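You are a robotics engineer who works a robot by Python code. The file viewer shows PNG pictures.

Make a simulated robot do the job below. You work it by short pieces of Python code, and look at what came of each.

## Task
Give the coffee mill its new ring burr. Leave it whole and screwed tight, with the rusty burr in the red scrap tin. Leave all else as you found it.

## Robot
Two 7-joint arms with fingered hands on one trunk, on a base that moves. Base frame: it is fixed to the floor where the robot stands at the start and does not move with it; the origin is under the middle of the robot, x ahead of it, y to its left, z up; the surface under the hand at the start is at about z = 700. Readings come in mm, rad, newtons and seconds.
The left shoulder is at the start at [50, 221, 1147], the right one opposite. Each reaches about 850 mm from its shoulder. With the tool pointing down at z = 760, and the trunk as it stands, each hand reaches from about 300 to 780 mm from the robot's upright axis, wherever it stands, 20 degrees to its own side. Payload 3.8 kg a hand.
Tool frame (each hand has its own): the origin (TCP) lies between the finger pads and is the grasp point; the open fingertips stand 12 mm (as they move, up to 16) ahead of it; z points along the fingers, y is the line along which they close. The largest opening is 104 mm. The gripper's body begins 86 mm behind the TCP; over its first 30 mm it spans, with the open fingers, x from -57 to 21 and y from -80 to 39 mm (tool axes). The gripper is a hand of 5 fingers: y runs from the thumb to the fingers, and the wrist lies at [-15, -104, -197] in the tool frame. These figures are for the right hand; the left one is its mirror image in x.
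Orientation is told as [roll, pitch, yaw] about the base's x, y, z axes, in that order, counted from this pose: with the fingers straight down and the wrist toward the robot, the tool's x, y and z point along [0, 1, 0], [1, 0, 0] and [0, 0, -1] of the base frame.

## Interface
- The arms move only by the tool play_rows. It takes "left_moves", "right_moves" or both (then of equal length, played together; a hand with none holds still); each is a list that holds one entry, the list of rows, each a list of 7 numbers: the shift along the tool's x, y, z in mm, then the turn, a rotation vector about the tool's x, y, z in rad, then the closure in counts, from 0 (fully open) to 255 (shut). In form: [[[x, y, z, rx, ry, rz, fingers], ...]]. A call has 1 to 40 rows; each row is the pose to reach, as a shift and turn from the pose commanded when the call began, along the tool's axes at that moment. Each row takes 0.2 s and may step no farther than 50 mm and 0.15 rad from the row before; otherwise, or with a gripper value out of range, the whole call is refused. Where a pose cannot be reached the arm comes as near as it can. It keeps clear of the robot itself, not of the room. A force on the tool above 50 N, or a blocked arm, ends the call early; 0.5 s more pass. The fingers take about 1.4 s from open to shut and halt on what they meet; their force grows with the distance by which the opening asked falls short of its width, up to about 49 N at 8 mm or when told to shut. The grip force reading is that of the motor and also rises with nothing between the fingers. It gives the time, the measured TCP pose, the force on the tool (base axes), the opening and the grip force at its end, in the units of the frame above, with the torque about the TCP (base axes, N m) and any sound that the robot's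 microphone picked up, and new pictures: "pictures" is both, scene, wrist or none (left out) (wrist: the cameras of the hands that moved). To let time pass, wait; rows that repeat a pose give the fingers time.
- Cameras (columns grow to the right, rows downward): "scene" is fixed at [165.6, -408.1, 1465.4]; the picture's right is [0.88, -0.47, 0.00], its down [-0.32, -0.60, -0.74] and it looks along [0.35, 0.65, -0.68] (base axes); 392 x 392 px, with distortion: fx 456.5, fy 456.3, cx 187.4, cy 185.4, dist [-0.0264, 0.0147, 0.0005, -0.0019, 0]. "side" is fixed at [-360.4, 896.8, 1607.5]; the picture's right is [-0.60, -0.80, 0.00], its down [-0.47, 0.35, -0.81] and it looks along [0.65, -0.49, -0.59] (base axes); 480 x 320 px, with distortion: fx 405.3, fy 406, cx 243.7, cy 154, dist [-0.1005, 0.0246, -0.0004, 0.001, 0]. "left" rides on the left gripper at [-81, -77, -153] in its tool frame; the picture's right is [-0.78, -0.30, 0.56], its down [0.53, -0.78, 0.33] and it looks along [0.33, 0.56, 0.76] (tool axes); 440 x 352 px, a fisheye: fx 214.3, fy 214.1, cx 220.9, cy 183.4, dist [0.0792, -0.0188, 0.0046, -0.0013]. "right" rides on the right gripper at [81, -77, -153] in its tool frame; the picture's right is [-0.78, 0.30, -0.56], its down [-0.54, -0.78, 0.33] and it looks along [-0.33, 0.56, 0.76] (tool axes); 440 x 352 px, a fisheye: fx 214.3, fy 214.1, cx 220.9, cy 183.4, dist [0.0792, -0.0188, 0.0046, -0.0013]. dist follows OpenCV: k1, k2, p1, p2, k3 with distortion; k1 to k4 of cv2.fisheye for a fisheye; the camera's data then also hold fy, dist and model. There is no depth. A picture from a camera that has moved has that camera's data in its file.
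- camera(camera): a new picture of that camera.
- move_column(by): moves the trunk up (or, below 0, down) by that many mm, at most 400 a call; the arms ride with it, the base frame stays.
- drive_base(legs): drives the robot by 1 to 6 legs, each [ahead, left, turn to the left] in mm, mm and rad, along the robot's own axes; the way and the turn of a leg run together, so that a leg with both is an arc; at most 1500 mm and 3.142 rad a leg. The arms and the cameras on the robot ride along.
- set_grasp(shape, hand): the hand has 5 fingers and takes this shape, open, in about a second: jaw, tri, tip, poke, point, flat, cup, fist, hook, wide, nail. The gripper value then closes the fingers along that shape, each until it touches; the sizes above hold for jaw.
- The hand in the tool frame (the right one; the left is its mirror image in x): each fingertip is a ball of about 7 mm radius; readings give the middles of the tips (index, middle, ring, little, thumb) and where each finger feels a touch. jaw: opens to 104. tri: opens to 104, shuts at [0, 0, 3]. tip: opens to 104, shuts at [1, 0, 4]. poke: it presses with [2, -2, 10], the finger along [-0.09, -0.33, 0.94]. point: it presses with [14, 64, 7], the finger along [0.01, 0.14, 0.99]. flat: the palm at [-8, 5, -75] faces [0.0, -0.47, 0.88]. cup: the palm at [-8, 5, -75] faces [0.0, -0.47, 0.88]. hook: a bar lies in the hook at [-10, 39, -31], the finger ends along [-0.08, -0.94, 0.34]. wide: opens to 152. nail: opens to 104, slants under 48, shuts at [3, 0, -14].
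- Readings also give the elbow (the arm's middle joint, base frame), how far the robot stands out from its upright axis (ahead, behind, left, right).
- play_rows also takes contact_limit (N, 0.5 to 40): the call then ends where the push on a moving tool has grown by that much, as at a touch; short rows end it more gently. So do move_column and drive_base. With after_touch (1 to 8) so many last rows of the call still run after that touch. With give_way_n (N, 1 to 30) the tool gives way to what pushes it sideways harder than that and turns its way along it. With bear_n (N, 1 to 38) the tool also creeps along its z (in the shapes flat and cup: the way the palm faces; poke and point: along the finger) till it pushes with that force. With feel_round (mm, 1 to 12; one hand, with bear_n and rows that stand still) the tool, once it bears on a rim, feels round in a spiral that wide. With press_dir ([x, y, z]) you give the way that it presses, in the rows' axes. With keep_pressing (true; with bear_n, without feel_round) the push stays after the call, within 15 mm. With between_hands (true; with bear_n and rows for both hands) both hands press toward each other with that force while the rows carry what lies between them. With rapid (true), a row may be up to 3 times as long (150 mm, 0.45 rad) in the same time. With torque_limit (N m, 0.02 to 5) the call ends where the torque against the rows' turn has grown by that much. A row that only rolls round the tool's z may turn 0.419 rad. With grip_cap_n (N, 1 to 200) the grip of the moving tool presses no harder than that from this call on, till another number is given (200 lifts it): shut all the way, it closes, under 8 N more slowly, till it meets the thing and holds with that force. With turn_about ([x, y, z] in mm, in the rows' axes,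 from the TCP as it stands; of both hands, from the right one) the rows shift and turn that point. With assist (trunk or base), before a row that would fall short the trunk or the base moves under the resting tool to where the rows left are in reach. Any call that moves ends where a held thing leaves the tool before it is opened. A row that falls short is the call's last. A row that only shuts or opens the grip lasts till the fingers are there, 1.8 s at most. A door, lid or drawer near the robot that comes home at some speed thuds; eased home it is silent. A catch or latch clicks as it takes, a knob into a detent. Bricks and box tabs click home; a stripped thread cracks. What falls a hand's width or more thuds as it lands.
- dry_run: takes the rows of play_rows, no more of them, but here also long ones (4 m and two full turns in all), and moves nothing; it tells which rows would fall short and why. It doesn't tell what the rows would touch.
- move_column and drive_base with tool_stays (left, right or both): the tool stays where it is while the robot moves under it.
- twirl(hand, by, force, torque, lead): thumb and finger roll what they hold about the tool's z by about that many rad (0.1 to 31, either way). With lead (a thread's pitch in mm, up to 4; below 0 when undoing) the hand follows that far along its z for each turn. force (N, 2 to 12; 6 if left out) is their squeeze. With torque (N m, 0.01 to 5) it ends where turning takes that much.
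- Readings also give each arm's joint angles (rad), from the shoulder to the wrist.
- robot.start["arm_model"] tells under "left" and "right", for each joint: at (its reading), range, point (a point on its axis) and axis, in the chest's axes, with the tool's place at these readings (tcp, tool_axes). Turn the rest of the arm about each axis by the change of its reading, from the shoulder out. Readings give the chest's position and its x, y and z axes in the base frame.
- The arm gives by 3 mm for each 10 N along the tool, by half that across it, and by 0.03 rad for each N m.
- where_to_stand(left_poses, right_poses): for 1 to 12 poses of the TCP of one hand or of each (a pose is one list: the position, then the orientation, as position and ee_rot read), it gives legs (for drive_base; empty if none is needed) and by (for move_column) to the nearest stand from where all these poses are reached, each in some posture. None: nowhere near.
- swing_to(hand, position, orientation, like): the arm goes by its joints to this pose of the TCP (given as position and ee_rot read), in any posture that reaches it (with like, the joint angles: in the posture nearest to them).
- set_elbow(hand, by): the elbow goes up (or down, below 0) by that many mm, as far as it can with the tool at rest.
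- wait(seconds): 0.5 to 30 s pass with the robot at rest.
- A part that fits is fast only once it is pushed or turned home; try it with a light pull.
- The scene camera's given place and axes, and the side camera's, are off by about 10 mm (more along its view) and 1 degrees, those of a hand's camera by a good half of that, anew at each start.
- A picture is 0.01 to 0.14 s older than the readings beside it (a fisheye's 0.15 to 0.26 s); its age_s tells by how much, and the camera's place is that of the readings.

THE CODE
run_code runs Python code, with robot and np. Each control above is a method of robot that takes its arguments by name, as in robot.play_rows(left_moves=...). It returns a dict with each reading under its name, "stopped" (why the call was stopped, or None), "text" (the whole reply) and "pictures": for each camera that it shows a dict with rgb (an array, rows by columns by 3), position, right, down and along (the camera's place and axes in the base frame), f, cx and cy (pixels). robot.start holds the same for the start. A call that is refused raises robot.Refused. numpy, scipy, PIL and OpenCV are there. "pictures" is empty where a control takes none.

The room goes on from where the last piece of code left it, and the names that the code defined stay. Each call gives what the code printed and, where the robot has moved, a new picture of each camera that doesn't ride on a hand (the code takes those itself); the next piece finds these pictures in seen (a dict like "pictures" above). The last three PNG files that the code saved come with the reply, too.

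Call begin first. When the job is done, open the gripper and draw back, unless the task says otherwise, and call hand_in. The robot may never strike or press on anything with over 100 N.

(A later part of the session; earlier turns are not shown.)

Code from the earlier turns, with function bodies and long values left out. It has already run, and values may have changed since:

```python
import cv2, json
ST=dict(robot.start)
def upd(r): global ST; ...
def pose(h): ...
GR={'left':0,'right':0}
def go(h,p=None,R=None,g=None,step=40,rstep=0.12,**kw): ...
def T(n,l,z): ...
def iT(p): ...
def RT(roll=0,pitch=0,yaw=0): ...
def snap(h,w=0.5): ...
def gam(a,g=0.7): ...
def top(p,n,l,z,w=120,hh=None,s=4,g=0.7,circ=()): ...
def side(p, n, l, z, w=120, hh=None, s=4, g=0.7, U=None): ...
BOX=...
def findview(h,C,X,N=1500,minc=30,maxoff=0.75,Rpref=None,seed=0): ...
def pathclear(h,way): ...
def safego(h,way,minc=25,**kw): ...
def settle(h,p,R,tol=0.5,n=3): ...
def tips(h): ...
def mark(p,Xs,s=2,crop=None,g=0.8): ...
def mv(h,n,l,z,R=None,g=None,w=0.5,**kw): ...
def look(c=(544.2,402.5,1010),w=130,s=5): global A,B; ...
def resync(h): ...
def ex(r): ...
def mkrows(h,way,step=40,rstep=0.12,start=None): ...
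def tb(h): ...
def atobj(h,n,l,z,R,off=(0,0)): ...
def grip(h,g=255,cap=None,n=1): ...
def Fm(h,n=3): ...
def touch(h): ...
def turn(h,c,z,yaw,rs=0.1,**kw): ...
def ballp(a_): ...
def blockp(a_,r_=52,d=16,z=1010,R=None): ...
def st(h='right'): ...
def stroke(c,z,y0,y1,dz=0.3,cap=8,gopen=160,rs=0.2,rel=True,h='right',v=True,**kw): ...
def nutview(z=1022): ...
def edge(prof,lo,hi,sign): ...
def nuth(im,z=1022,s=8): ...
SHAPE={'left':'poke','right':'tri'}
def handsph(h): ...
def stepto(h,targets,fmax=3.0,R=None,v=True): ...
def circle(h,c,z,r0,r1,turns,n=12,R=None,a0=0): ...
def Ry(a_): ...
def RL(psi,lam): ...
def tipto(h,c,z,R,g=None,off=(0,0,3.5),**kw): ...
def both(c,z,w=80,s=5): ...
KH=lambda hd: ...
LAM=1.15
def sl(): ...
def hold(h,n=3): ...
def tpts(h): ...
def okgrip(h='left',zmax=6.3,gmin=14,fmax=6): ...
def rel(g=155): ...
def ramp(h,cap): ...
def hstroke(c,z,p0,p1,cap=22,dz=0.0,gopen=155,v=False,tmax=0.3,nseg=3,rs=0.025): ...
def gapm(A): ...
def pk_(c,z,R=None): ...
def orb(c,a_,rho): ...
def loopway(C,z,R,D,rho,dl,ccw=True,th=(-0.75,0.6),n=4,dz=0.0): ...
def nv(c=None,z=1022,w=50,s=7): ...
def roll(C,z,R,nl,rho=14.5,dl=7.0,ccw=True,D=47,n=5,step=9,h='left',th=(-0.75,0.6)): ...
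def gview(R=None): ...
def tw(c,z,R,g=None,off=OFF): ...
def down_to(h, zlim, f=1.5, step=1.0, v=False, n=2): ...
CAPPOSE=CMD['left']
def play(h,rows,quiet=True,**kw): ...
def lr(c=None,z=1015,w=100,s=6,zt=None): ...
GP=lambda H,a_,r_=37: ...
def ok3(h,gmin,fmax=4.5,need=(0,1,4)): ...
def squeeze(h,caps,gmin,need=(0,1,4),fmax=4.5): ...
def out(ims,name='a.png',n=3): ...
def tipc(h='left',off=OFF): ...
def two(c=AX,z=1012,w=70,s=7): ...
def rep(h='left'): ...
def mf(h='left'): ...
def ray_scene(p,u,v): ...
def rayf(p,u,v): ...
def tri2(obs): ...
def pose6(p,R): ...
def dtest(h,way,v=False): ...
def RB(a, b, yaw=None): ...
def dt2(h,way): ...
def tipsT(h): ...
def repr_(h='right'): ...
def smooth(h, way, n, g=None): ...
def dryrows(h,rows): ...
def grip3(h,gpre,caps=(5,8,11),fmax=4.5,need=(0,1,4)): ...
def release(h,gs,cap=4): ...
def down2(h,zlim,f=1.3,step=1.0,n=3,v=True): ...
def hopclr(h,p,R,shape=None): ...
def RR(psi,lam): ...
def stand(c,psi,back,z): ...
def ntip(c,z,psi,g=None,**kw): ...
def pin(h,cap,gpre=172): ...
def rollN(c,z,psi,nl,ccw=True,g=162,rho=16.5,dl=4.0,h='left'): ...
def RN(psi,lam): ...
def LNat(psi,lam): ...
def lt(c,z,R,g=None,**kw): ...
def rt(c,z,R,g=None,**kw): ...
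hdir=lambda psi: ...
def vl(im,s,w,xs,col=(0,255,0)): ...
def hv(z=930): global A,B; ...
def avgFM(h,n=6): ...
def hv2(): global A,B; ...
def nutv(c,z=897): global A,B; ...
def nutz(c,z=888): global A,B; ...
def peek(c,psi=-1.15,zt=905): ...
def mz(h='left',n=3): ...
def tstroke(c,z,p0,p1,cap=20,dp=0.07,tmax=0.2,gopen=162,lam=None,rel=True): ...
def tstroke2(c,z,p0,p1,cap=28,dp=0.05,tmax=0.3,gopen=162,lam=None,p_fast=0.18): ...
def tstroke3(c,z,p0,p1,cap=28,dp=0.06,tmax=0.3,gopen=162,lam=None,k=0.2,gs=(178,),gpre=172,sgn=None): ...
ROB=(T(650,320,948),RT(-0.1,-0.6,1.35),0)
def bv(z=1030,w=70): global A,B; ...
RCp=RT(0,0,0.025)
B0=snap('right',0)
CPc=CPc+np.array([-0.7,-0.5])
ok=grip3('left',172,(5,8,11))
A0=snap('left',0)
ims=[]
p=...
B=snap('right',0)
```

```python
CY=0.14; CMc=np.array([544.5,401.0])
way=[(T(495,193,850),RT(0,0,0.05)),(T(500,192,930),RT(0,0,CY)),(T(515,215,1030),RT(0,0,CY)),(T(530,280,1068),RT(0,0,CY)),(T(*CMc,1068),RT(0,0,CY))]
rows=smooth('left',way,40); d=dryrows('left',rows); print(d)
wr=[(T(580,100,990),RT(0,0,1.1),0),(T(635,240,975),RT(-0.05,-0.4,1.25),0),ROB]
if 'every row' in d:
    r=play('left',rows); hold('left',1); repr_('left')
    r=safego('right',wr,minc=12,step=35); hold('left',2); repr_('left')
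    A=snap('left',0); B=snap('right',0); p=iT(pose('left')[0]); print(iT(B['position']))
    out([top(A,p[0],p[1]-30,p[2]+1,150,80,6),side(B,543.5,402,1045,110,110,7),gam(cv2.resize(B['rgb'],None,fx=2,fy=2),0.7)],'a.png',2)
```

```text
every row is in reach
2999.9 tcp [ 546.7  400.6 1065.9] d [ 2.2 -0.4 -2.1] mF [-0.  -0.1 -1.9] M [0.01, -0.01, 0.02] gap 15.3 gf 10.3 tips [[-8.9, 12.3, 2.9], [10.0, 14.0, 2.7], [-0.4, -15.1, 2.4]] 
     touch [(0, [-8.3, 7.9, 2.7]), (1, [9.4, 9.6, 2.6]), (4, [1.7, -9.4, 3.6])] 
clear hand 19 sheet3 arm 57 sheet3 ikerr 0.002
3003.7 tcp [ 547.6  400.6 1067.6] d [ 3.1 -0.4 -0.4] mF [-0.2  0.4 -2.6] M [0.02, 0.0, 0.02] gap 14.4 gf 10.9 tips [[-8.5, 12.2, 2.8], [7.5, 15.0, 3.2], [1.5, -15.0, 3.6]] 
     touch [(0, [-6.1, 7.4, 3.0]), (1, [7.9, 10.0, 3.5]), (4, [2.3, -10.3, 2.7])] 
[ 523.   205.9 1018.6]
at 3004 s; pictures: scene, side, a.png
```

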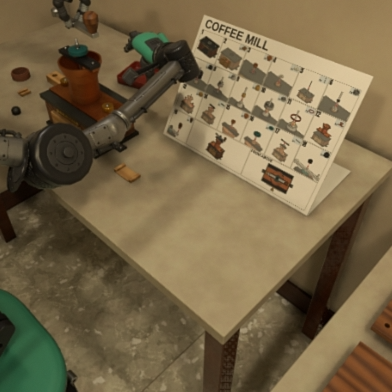

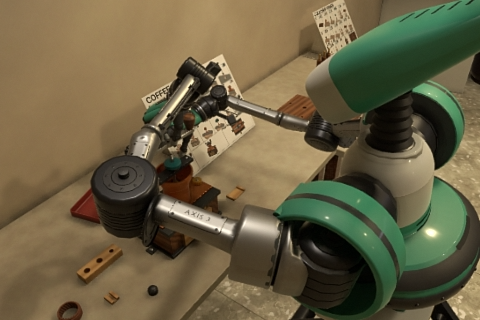

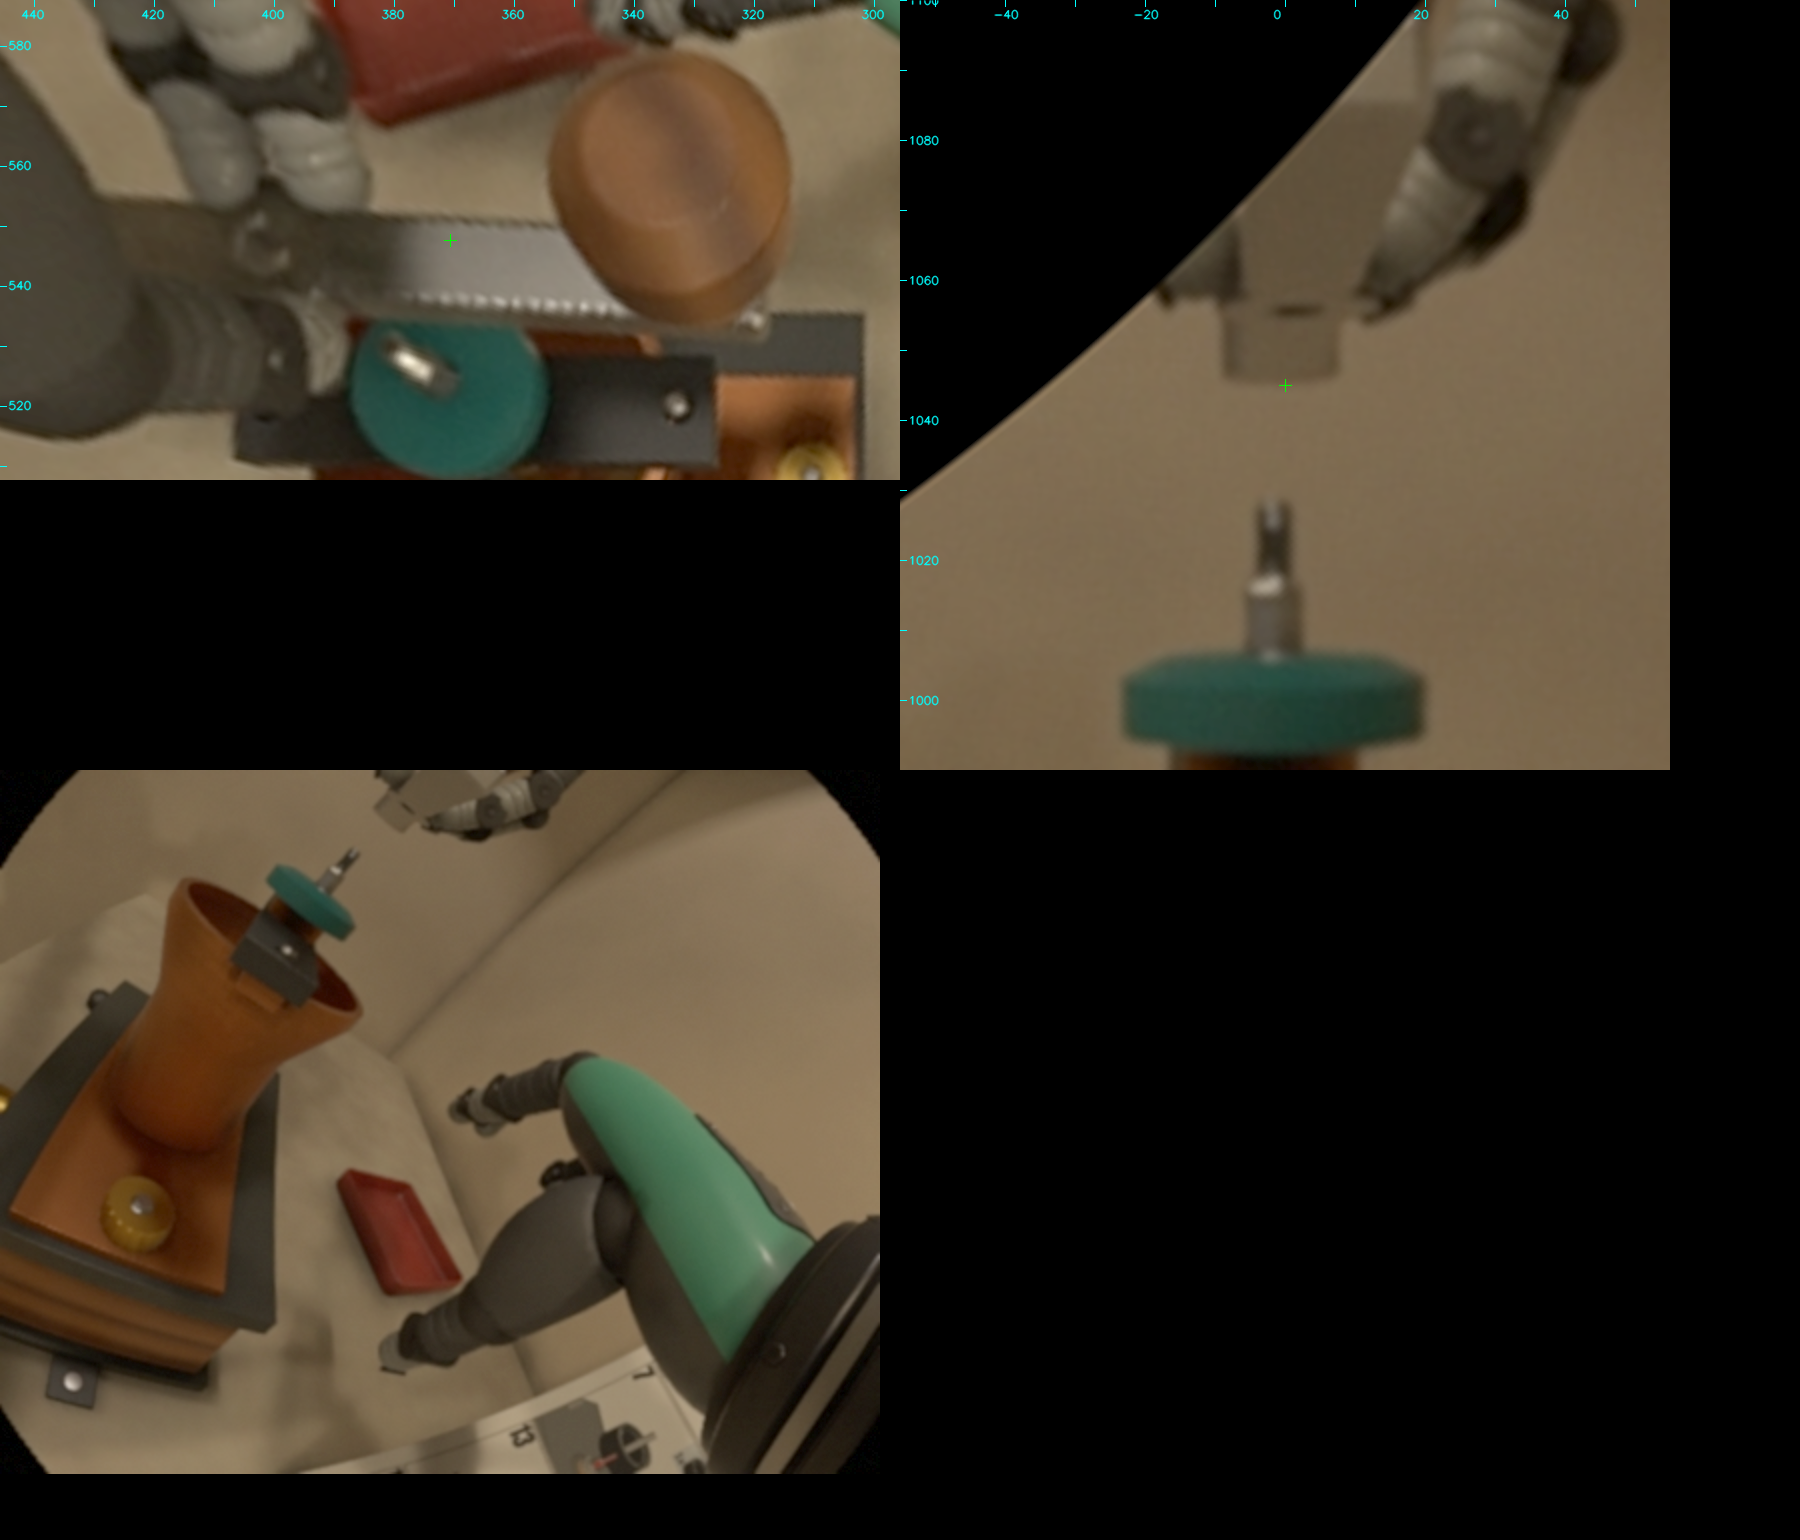

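```python
CY=0.21; CMc=CMc+np.array([-3.3,-0.5])
go('left',T(*CMc,1044),RT(0,0,CY),step=8,contact_limit=2); hold('left',2); repr_('left')
def cv_(z=1030,w=60):
    global A,B
    A=snap('left',0); B=snap('right',0); p=iT(pose('left')[0])
    out([vl(side(A,543.5,402,z,w,70,9),9,w,(0,)),vl(side(B,543.5,402,z-5,w,70,9),9,w,(0,)),top(A,543.5,370,p[2]-2,110,110,5.7)],'a.png')
cv_()
```

```text
3008.0 tcp [ 542.7  400.8 1043.7] d [ 1.5  0.3 -0.3] mF [ 0.   0.1 -2.6] M [0.03, 0.0, 0.01] gap 15.1 gf 10.7 tips [[-8.6, 12.9, 3.1], [9.3, 15.1, 1.9], [-1.5, -15.1, 2.9]] 
     touch [(0, [-6.8, 8.2, 2.3]), (1, [8.3, 10.0, 3.5]), (4, [0.4, -9.6, 2.8])]
at 3008 s; pictures: scene, side, a.png
```

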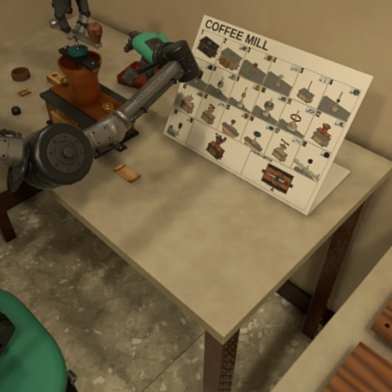

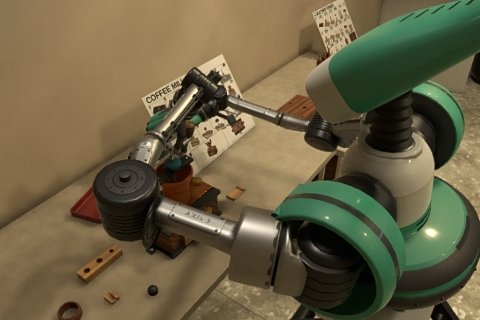

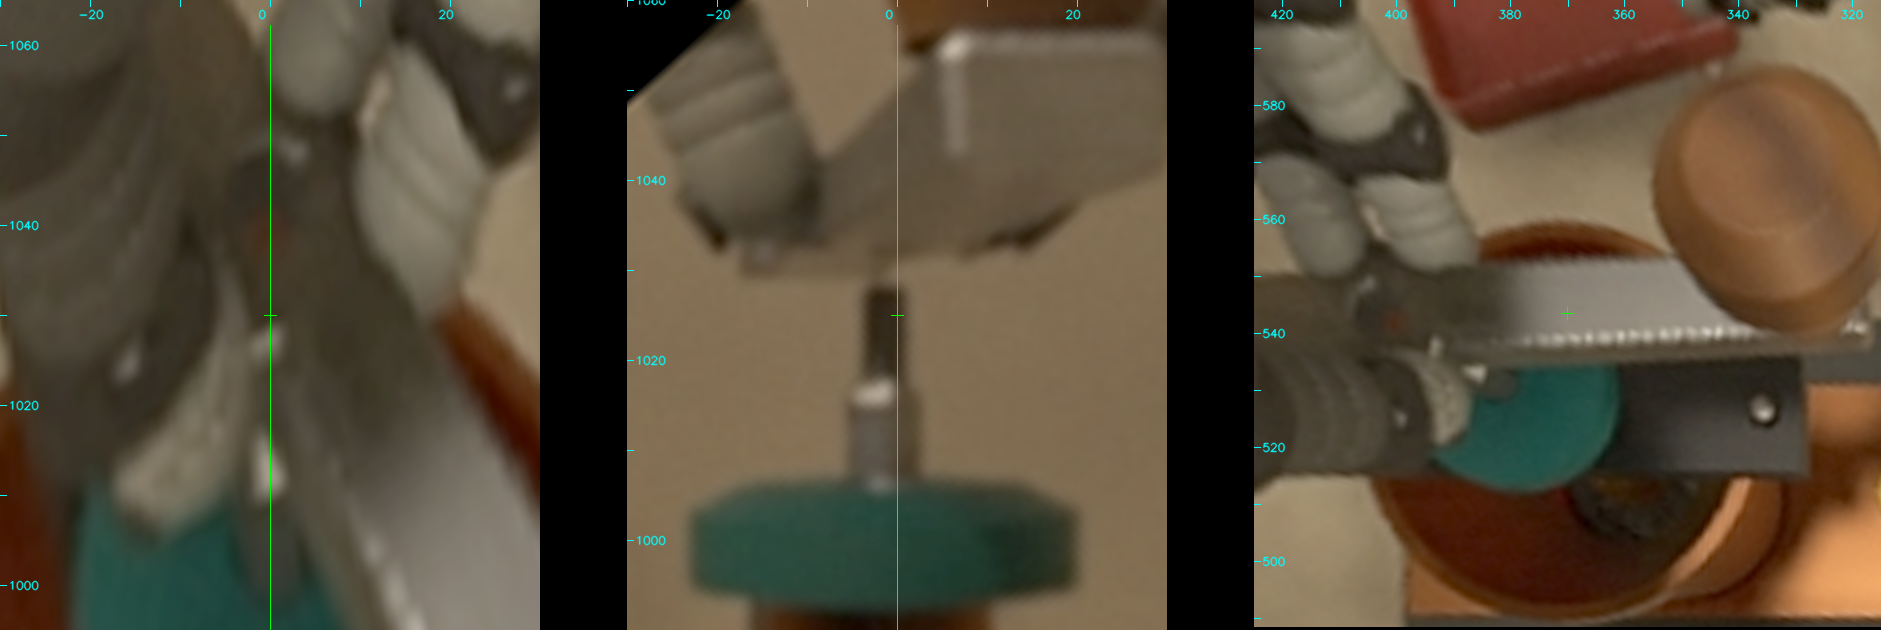

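```python
CMc=CMc+np.array([-0.3,0.0])
go('left',T(*CMc,1043),RT(0,0,CY))
t=down2('left',1016,f=1.0,step=1.5,n=2); repr_('left')
cv_(1020)
```

```text
touch: cmd z 1026.5 F [-0.  -0.5  0.2] F0 -2.6 [(1032.0, -2.87), (1031.4, -2.85), (1030.1, -2.68), (1027.7, -1.94), (1027.9, 0.18)]
3020.5 tcp [ 542.8  400.4 1027.9] d [ 1.9 -0.1  1.4] mF [-0.  -0.5  0.2] M [-0.01, 0.03, -0.02] gap 13.5 gf 11.4 tips [[-9.4, 13.0, 3.8], [9.3, 14.9, 3.6], [0.5, -13.8, 2.7]] 
     touch [(0, [-6.7, 8.3, 3.8]), (1, [8.6, 10.9, 4.0]), (4, [2.5, -9.4, 3.1])]
at 3021 s; pictures: scene, side, a.png
```

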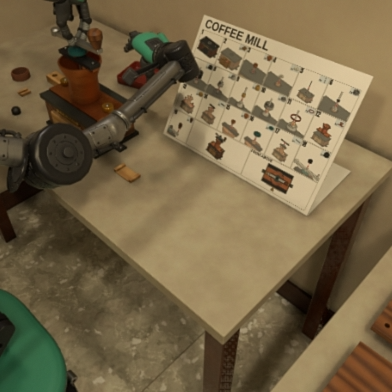

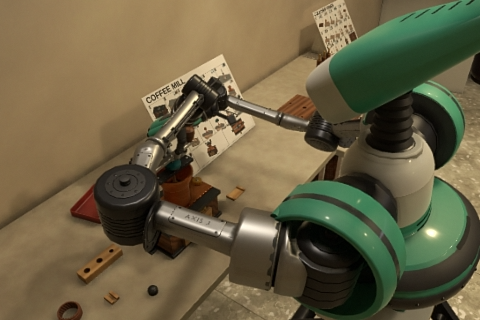

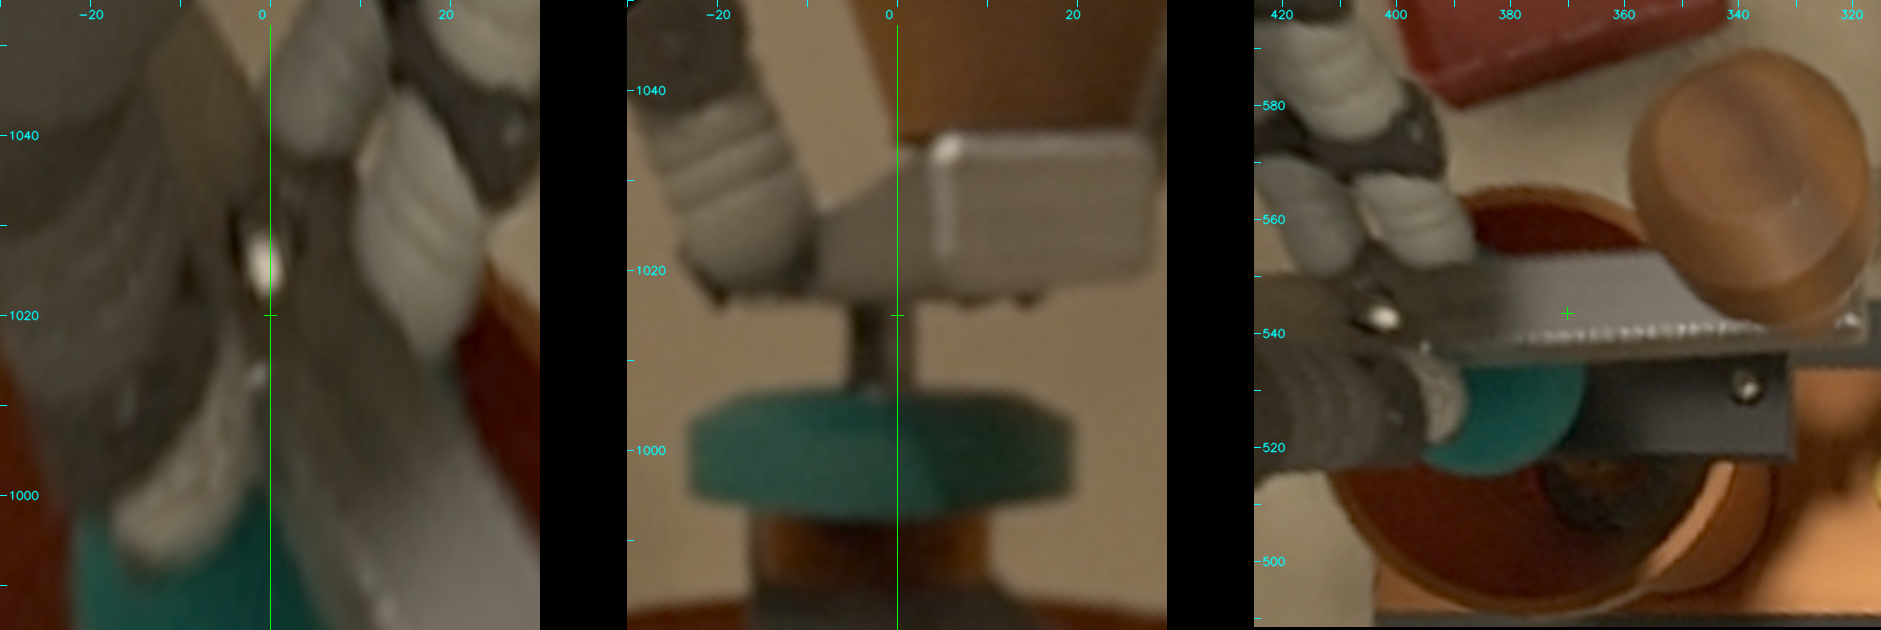

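```python
def circ_try(c,z,yw,r=1.3,n=8):
    R=RT(0,0,yw)
    way=[(T(c[0]+r*np.cos(a),c[1]+r*np.sin(a),z),R,None) for a in np.linspace(0,2*np.pi,n,endpoint=False)]+[(T(c[0],c[1],z),R,None)]
    play('left',mkrows('left',way,step=5)); hold('left',3); return mf('left')
found=False
for dy in (0,0.18,-0.18,0.36):
    go('left',T(*CMc,1029.5),RT(0,0,CY+dy),rstep=0.06); hold('left',1)
    go('left',T(*CMc,1026.5),RT(0,0,CY+dy),step=1.5); hold('left',3); F1=mf('left')
    F2=circ_try(CMc,1026.5,CY+dy); print(dy,F1,F2,round(pose('left')[0][2],1),tpts('left')[4])
    if F2[2]<-1.7: found=True; break
print(found,dy); cv_(1020)
```

```text
0 [ 0.2 -0.4  1. ] [ 0.  -0.1 -1.1] 1029.1 [1.0, -10.2, 3.1]
0.18 [ 0.2 -0.3  0.5] [-0.4  0.1 -0.8] 1027.3 [1.8, -9.1, 3.3]
-0.18 [-0.1 -0.2  1.1] [-0.1 -0.1  0.7] 1028.1 [0.9, -10.0, 3.0]
0.36 [-0.1 -0.5 -2.5] [-0.  -0.  -2.7] 1027.1 [2.2, -9.8, 3.0]
True 0.36
at 3049 s; pictures: scene, side, a.png
```

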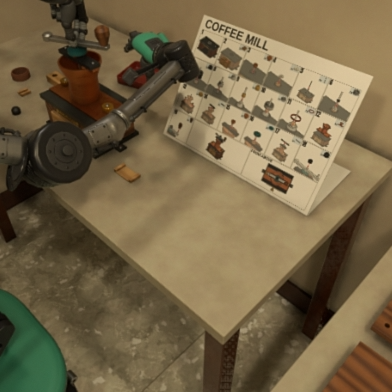

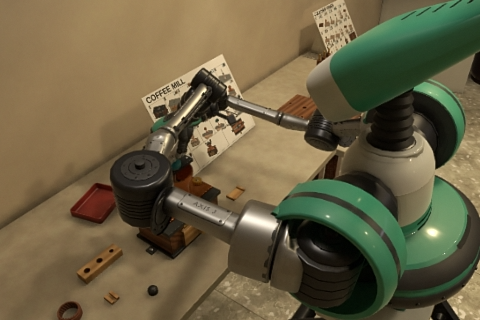

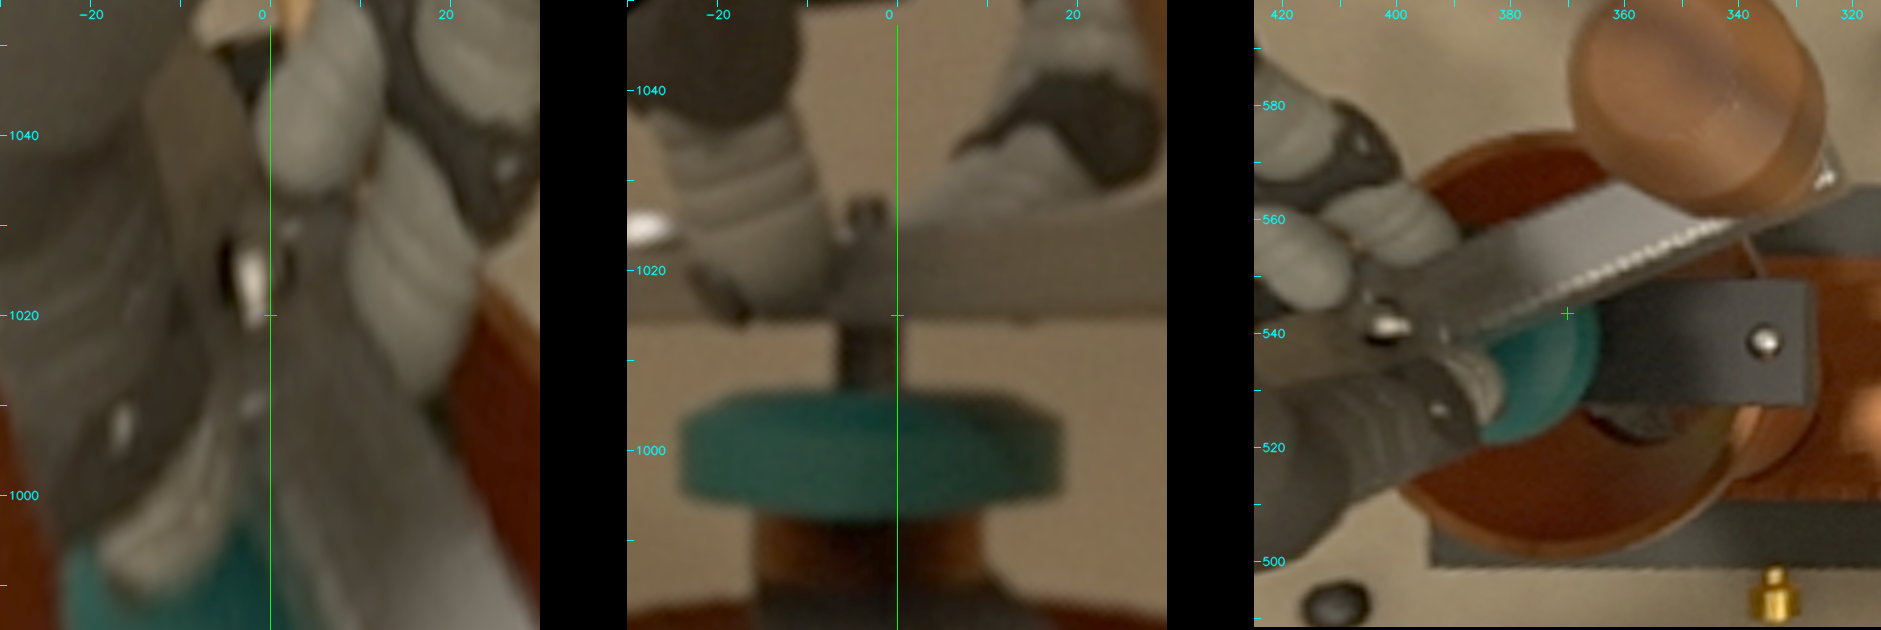

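```python
CMc=CMc+np.array([0.6,0]); go('left',T(*CMc,1026),RT(0,0,CY+dy))
t=down2('left',1014,f=2.4,step=1.2,n=2); repr_('left')
cv_(1015)
```

```text
touch: cmd z 1016.4 F [-0.  -0.2  1.1] F0 -2.79 [(1020.9, -2.33), (1018.7, -2.48), (1018.9, -2.84), (1018.3, -2.05), (1018.9, 1.14)]
3058.7 tcp [ 543.4  400.4 1018.9] d [ 1.9 -0.1  2.5] mF [-0.  -0.2  1.1] M [0.08, -0.03, 0.02] gap 12.6 gf 10.8 tips [[-7.5, 9.8, 3.2], [9.0, 14.2, 3.0], [-1.4, -11.0, 2.2]] 
     touch [(0, [-6.8, 7.0, 3.0]), (1, [4.6, 11.4, 9.6]), (4, [0.2, -8.7, 1.6])]
at 3059 s; pictures: scene, side, a.png
```

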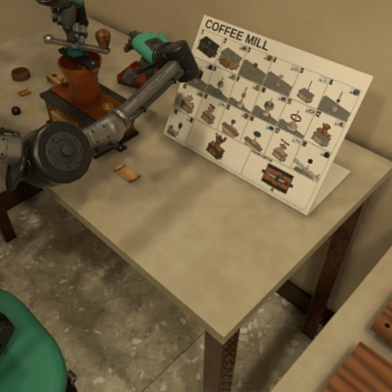

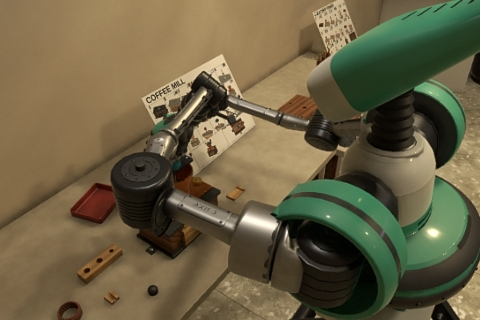

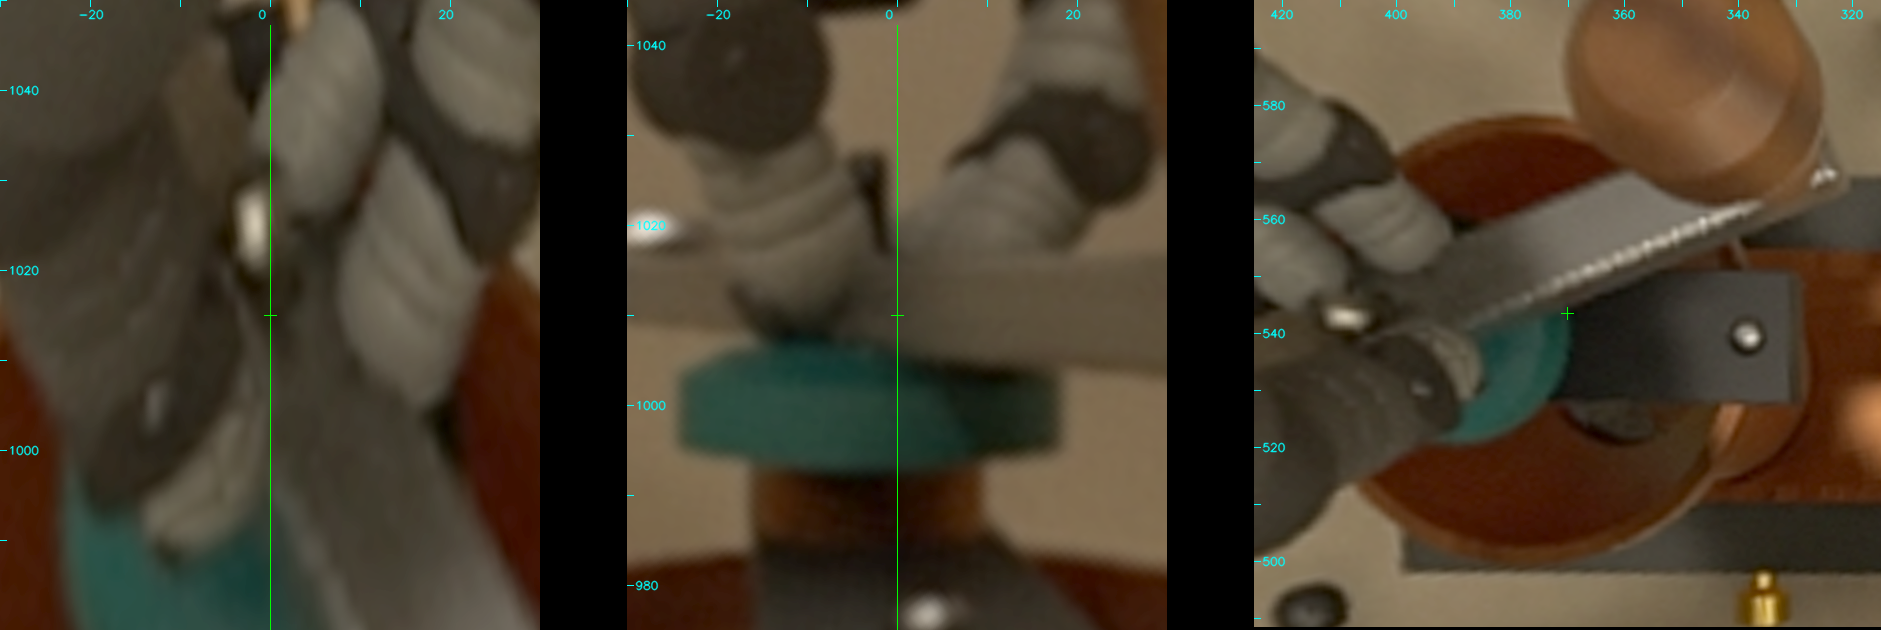

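```python
go('left',T(*CMc,1017.3),RT(0,0,CY+dy))
release('left',[190,150],cap=3); repr_('left')
r=go('left',T(*CMc,1085),RT(0,0,CY+dy),150,step=12,contact_limit=3); hold('left',2)
A=snap('left',0); B=snap('right',0)
out([side(B,543.5,402,1015,130,80,7),top(A,543.5,402,1016.5,200,130,4.5)],'a.png')
```

```text
3065.6 tcp [ 544.8  399.8 1026.4] d [ 3.3 -0.7  9.1] mF [-0.2  0.5 -0.3] M [-0.05, 0.01, 0.02] gap 41.7 gf 0.0 tips [[-9.3, 28.4, 4.4], [9.2, 29.1, 3.7], [0.1, -29.2, 3.1]] 
     touch []
at 3070 s; pictures: scene, side, a.png
```

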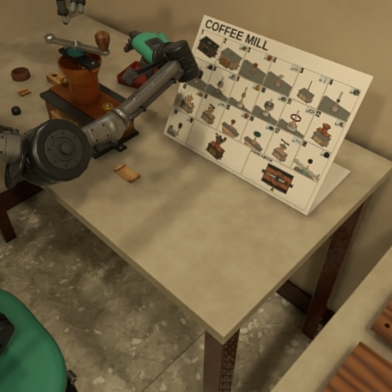

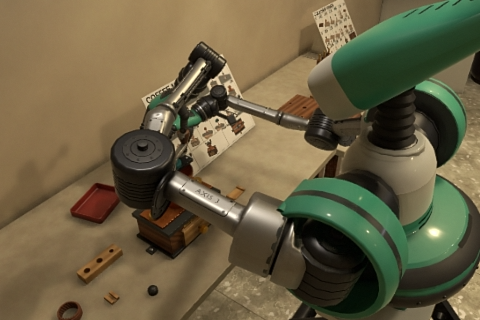

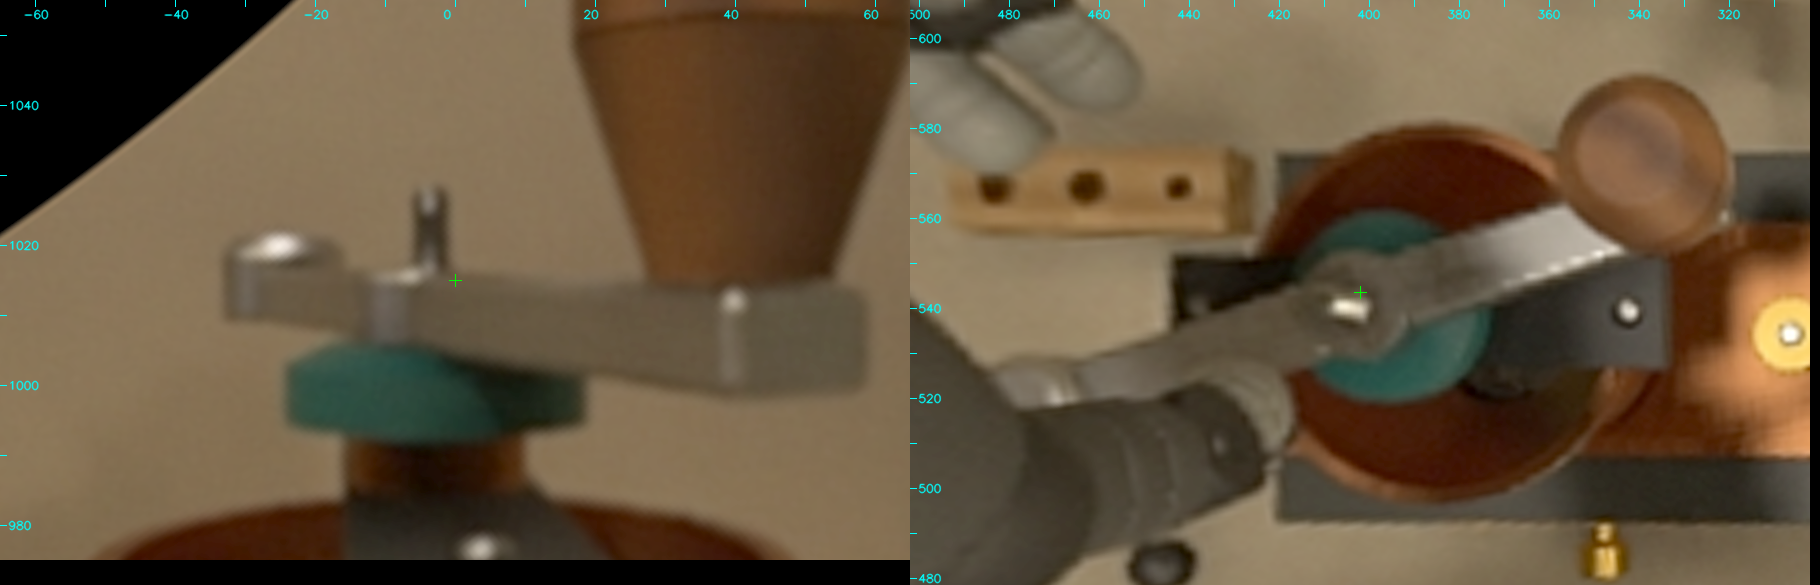

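```python
import linecache
print(LAM,iT(CAPPOSE[0]))
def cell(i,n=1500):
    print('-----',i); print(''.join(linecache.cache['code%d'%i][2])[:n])
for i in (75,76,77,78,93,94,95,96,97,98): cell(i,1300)
```

```text
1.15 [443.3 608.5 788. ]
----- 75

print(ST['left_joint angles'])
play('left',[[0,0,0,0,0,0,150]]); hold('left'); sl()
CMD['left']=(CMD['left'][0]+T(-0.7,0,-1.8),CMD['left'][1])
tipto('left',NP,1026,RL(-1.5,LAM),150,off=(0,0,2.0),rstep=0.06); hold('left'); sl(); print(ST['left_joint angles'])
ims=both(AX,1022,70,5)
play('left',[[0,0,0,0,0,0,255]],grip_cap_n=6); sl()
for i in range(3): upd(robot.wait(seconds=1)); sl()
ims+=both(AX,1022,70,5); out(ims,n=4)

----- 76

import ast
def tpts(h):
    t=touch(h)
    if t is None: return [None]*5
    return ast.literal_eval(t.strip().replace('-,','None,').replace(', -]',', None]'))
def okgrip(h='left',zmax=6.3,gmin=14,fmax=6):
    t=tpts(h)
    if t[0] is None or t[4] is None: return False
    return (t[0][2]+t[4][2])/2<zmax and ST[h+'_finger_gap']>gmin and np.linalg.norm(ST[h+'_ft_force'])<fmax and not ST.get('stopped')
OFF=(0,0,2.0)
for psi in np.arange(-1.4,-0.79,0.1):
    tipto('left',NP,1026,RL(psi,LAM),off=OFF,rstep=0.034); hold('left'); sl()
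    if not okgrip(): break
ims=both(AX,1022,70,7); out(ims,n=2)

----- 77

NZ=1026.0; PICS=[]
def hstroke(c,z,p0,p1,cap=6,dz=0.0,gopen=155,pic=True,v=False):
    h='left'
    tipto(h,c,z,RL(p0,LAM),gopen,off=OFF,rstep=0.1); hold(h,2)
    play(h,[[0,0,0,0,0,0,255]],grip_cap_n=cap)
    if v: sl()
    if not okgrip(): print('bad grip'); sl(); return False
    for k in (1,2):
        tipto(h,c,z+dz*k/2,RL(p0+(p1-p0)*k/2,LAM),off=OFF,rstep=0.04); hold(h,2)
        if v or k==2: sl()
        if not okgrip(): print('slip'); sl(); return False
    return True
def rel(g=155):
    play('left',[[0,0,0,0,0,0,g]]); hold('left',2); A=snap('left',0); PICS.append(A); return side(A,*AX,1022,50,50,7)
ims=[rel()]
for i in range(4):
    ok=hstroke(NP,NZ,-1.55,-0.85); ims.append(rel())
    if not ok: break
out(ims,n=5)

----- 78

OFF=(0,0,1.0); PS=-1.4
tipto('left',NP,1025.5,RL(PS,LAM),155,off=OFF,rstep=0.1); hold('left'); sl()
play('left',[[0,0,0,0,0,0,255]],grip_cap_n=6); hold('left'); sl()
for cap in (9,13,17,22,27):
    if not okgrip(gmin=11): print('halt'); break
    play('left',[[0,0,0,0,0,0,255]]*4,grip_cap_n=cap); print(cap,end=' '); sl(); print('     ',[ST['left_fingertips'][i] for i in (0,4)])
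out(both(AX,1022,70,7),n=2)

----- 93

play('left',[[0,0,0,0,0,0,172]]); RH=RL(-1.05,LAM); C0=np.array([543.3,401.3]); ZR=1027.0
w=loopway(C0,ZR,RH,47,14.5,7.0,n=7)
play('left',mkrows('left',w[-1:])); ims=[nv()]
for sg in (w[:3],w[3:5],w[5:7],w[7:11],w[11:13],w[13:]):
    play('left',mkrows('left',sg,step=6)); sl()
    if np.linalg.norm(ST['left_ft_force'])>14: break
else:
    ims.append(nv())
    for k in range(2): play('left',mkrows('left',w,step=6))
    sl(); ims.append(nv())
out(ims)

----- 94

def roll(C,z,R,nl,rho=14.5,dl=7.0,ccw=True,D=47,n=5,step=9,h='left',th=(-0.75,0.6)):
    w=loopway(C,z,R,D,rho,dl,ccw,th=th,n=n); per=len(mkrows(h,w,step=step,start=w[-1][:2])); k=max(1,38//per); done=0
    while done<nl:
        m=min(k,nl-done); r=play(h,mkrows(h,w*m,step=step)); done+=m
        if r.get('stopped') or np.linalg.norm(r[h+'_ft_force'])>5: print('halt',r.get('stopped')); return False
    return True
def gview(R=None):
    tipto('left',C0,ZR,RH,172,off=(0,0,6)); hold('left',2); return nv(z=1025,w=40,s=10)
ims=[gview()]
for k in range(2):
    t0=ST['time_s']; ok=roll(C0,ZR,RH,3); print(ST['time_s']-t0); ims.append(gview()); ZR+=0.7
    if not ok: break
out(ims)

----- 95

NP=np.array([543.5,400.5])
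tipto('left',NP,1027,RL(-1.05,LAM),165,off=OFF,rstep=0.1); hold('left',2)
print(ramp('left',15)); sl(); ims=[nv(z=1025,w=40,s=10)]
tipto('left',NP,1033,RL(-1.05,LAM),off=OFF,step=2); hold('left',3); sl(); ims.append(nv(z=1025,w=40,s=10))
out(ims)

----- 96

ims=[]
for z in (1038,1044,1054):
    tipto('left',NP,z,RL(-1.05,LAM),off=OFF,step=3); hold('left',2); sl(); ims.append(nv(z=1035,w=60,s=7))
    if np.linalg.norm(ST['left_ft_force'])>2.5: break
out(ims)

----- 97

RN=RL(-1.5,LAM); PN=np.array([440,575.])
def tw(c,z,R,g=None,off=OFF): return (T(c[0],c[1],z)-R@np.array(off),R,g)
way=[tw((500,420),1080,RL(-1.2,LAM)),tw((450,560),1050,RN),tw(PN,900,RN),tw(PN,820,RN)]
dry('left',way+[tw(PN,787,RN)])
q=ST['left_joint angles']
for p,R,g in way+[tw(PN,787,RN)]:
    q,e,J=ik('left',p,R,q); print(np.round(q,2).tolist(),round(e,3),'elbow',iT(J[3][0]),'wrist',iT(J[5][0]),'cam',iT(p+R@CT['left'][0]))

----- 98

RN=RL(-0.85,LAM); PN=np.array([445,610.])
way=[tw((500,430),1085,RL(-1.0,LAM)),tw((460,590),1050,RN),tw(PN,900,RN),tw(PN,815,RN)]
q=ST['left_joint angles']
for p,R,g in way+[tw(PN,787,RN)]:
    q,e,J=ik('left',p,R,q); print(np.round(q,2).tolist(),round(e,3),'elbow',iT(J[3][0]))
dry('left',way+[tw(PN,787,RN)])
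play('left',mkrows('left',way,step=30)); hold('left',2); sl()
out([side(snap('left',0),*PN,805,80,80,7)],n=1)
at 3070 s; pictures: none, as the robot has not moved
```

```python
BOX['crank']=([500,300,985],[590,490,1065])
r=safego('left',[(T(535,440,1110),RT(0,0,0.3),150),(T(490,590,1100),RT(0,0,-0.4),150)],minc=0,step=30)
upd(robot.set_grasp(shape='tip',hand='left')); resync('left'); GR['left']=0; SHAPE['left']='tip'
r=upd(robot.move_column(by=147,tool_stays='both')); resync('left'); resync('right'); print(r['stopped'],ST['chest position'],ST['trunk travel left (down, up)'])
HD=-1.25
wr=[(T(660,270,1010),RT(-0.05,-0.4,1.2),0),(T(640,260,1110),RT(0,0,0.7),100),(T(*KH(HD),1110),RT(0,0,HD+1.55),120)]
r=safego('right',wr,minc=8,step=30); hold('right',3); repr_()
B=snap('right',0); print(iT(B['position']),KH(HD))
out([top(B,*KH(HD),1062,100,100,7,circ=(9,15)),top(B,543.5,402,1016.5,200,140,5)],'a.png')
```

```text
clear hand 17 crank arm 179 crank ikerr 0.0
None [-135.8, 370.3, 1260.3] [-331.0, 125.0]
clear hand 21 sheet3 arm 60 sheet3 ikerr 0.0
3081.1 tcp [ 567.7  327.1 1112.8] d [ 0.1 -1.6  2.8] mF [-0.   0.1 -0.2] M [0.01, -0.01, 0.0] gap 55.0 gf 0.1 tips [[8.8, 35.2, 4.3], [-9.3, 35.5, 4.4], [0.2, -34.9, 3.1]] 
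     touch [] 
[ 470.   385.2 1260.6] [567.6 328.7]
at 3081 s; pictures: scene, side, a.png
```

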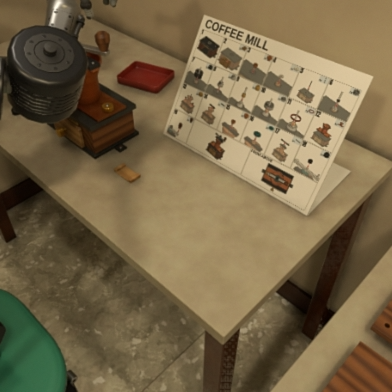

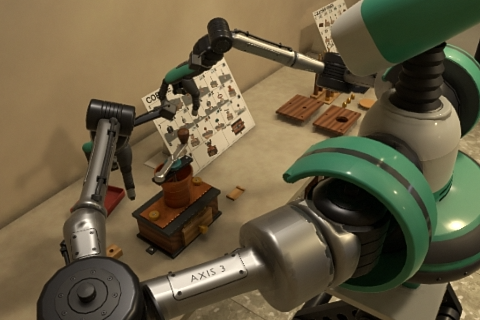

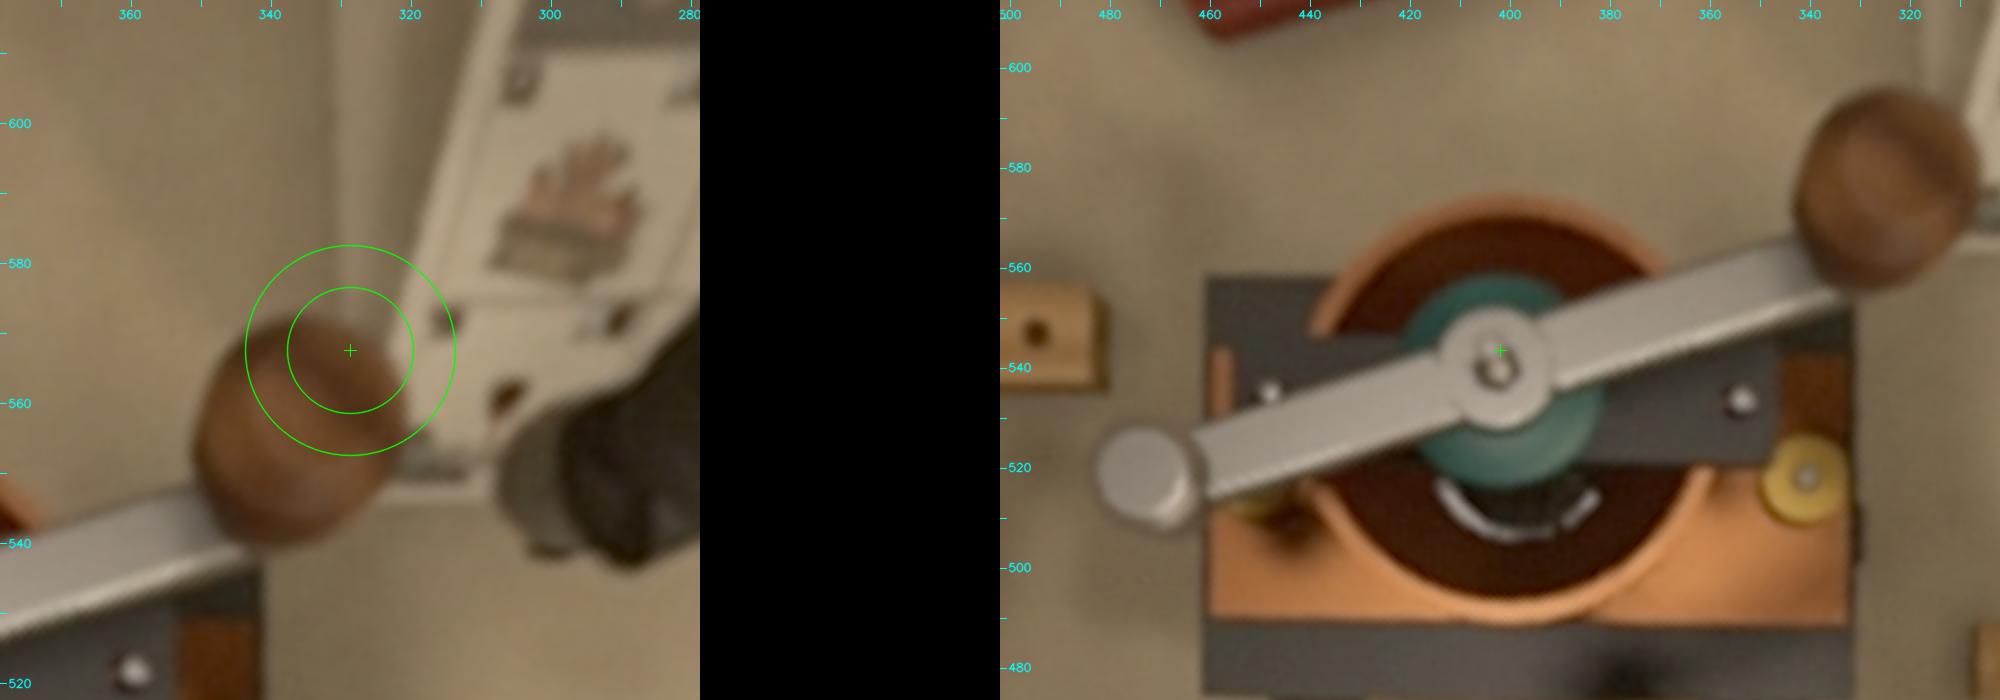

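```python
HD=-1.27
r=go('right',T(*KH(HD),1046.5),RT(0,0,HD+1.55),130,step=10,contact_limit=3); hold('right',2); repr_()
play('right',[[0,0,0,0,0,0,165]],grip_cap_n=4); hold('right',2); repr_()
def fork_to(h0,h1,z=1046.5):
    n=max(2,int(abs(h1-h0)/0.1)+1); hs=np.linspace(h0,h1,n)[1:]
    for k in range(0,len(hs),4):
        r=play('right',mkrows('right',[(T(*KH(hd),z),RT(0,0,hd+1.5),None) for hd in hs[k:k+4]],step=5,rstep=0.06)); hold('right',2)
        print(round(hs[k:k+4][-1],2),mf('right'),[(i,t) for i,t in enumerate(tpts('right')) if t is not None],r.get('stopped') or '')
        if np.linalg.norm(mf('right'))>5 or r.get('stopped'): return False
    return True
ok=fork_to(HD,-0.1); HD=-0.1
B=snap('right',0); out([top(B,543.5,402,1016.5,200,220,4)],'a.png')
```

```text
3086.8 tcp [ 565.5  326.3 1048.7] d [-0.7 -1.9  2.2] mF [-0.5  0.2 -0. ] M [0.02, 0.01, 0.01] gap 51.6 gf 0.1 tips [[8.2, 32.6, 3.5], [-9.5, 31.5, 4.2], [0.4, -33.9, 2.5]] 
     touch [] 
3088.7 tcp [ 565.5  326.3 1048.8] d [-0.7 -1.9  2.3] mF [ 0.3 -0.5  0.1] M [0.04, -0.02, 0.01] gap 36.4 gf 0.1 tips [[8.8, 26.2, 4.5], [-8.6, 25.9, 4.3], [0.7, -26.3, 2.8]] 
     touch [] 
-0.84 [0.1 0.  0. ] [] 
-0.42 [-0.2 -0.3  0.3] [] 
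-0.1 [-0.3 -0.6 -0.3] []
at 3096 s; pictures: scene, side, a.png
```

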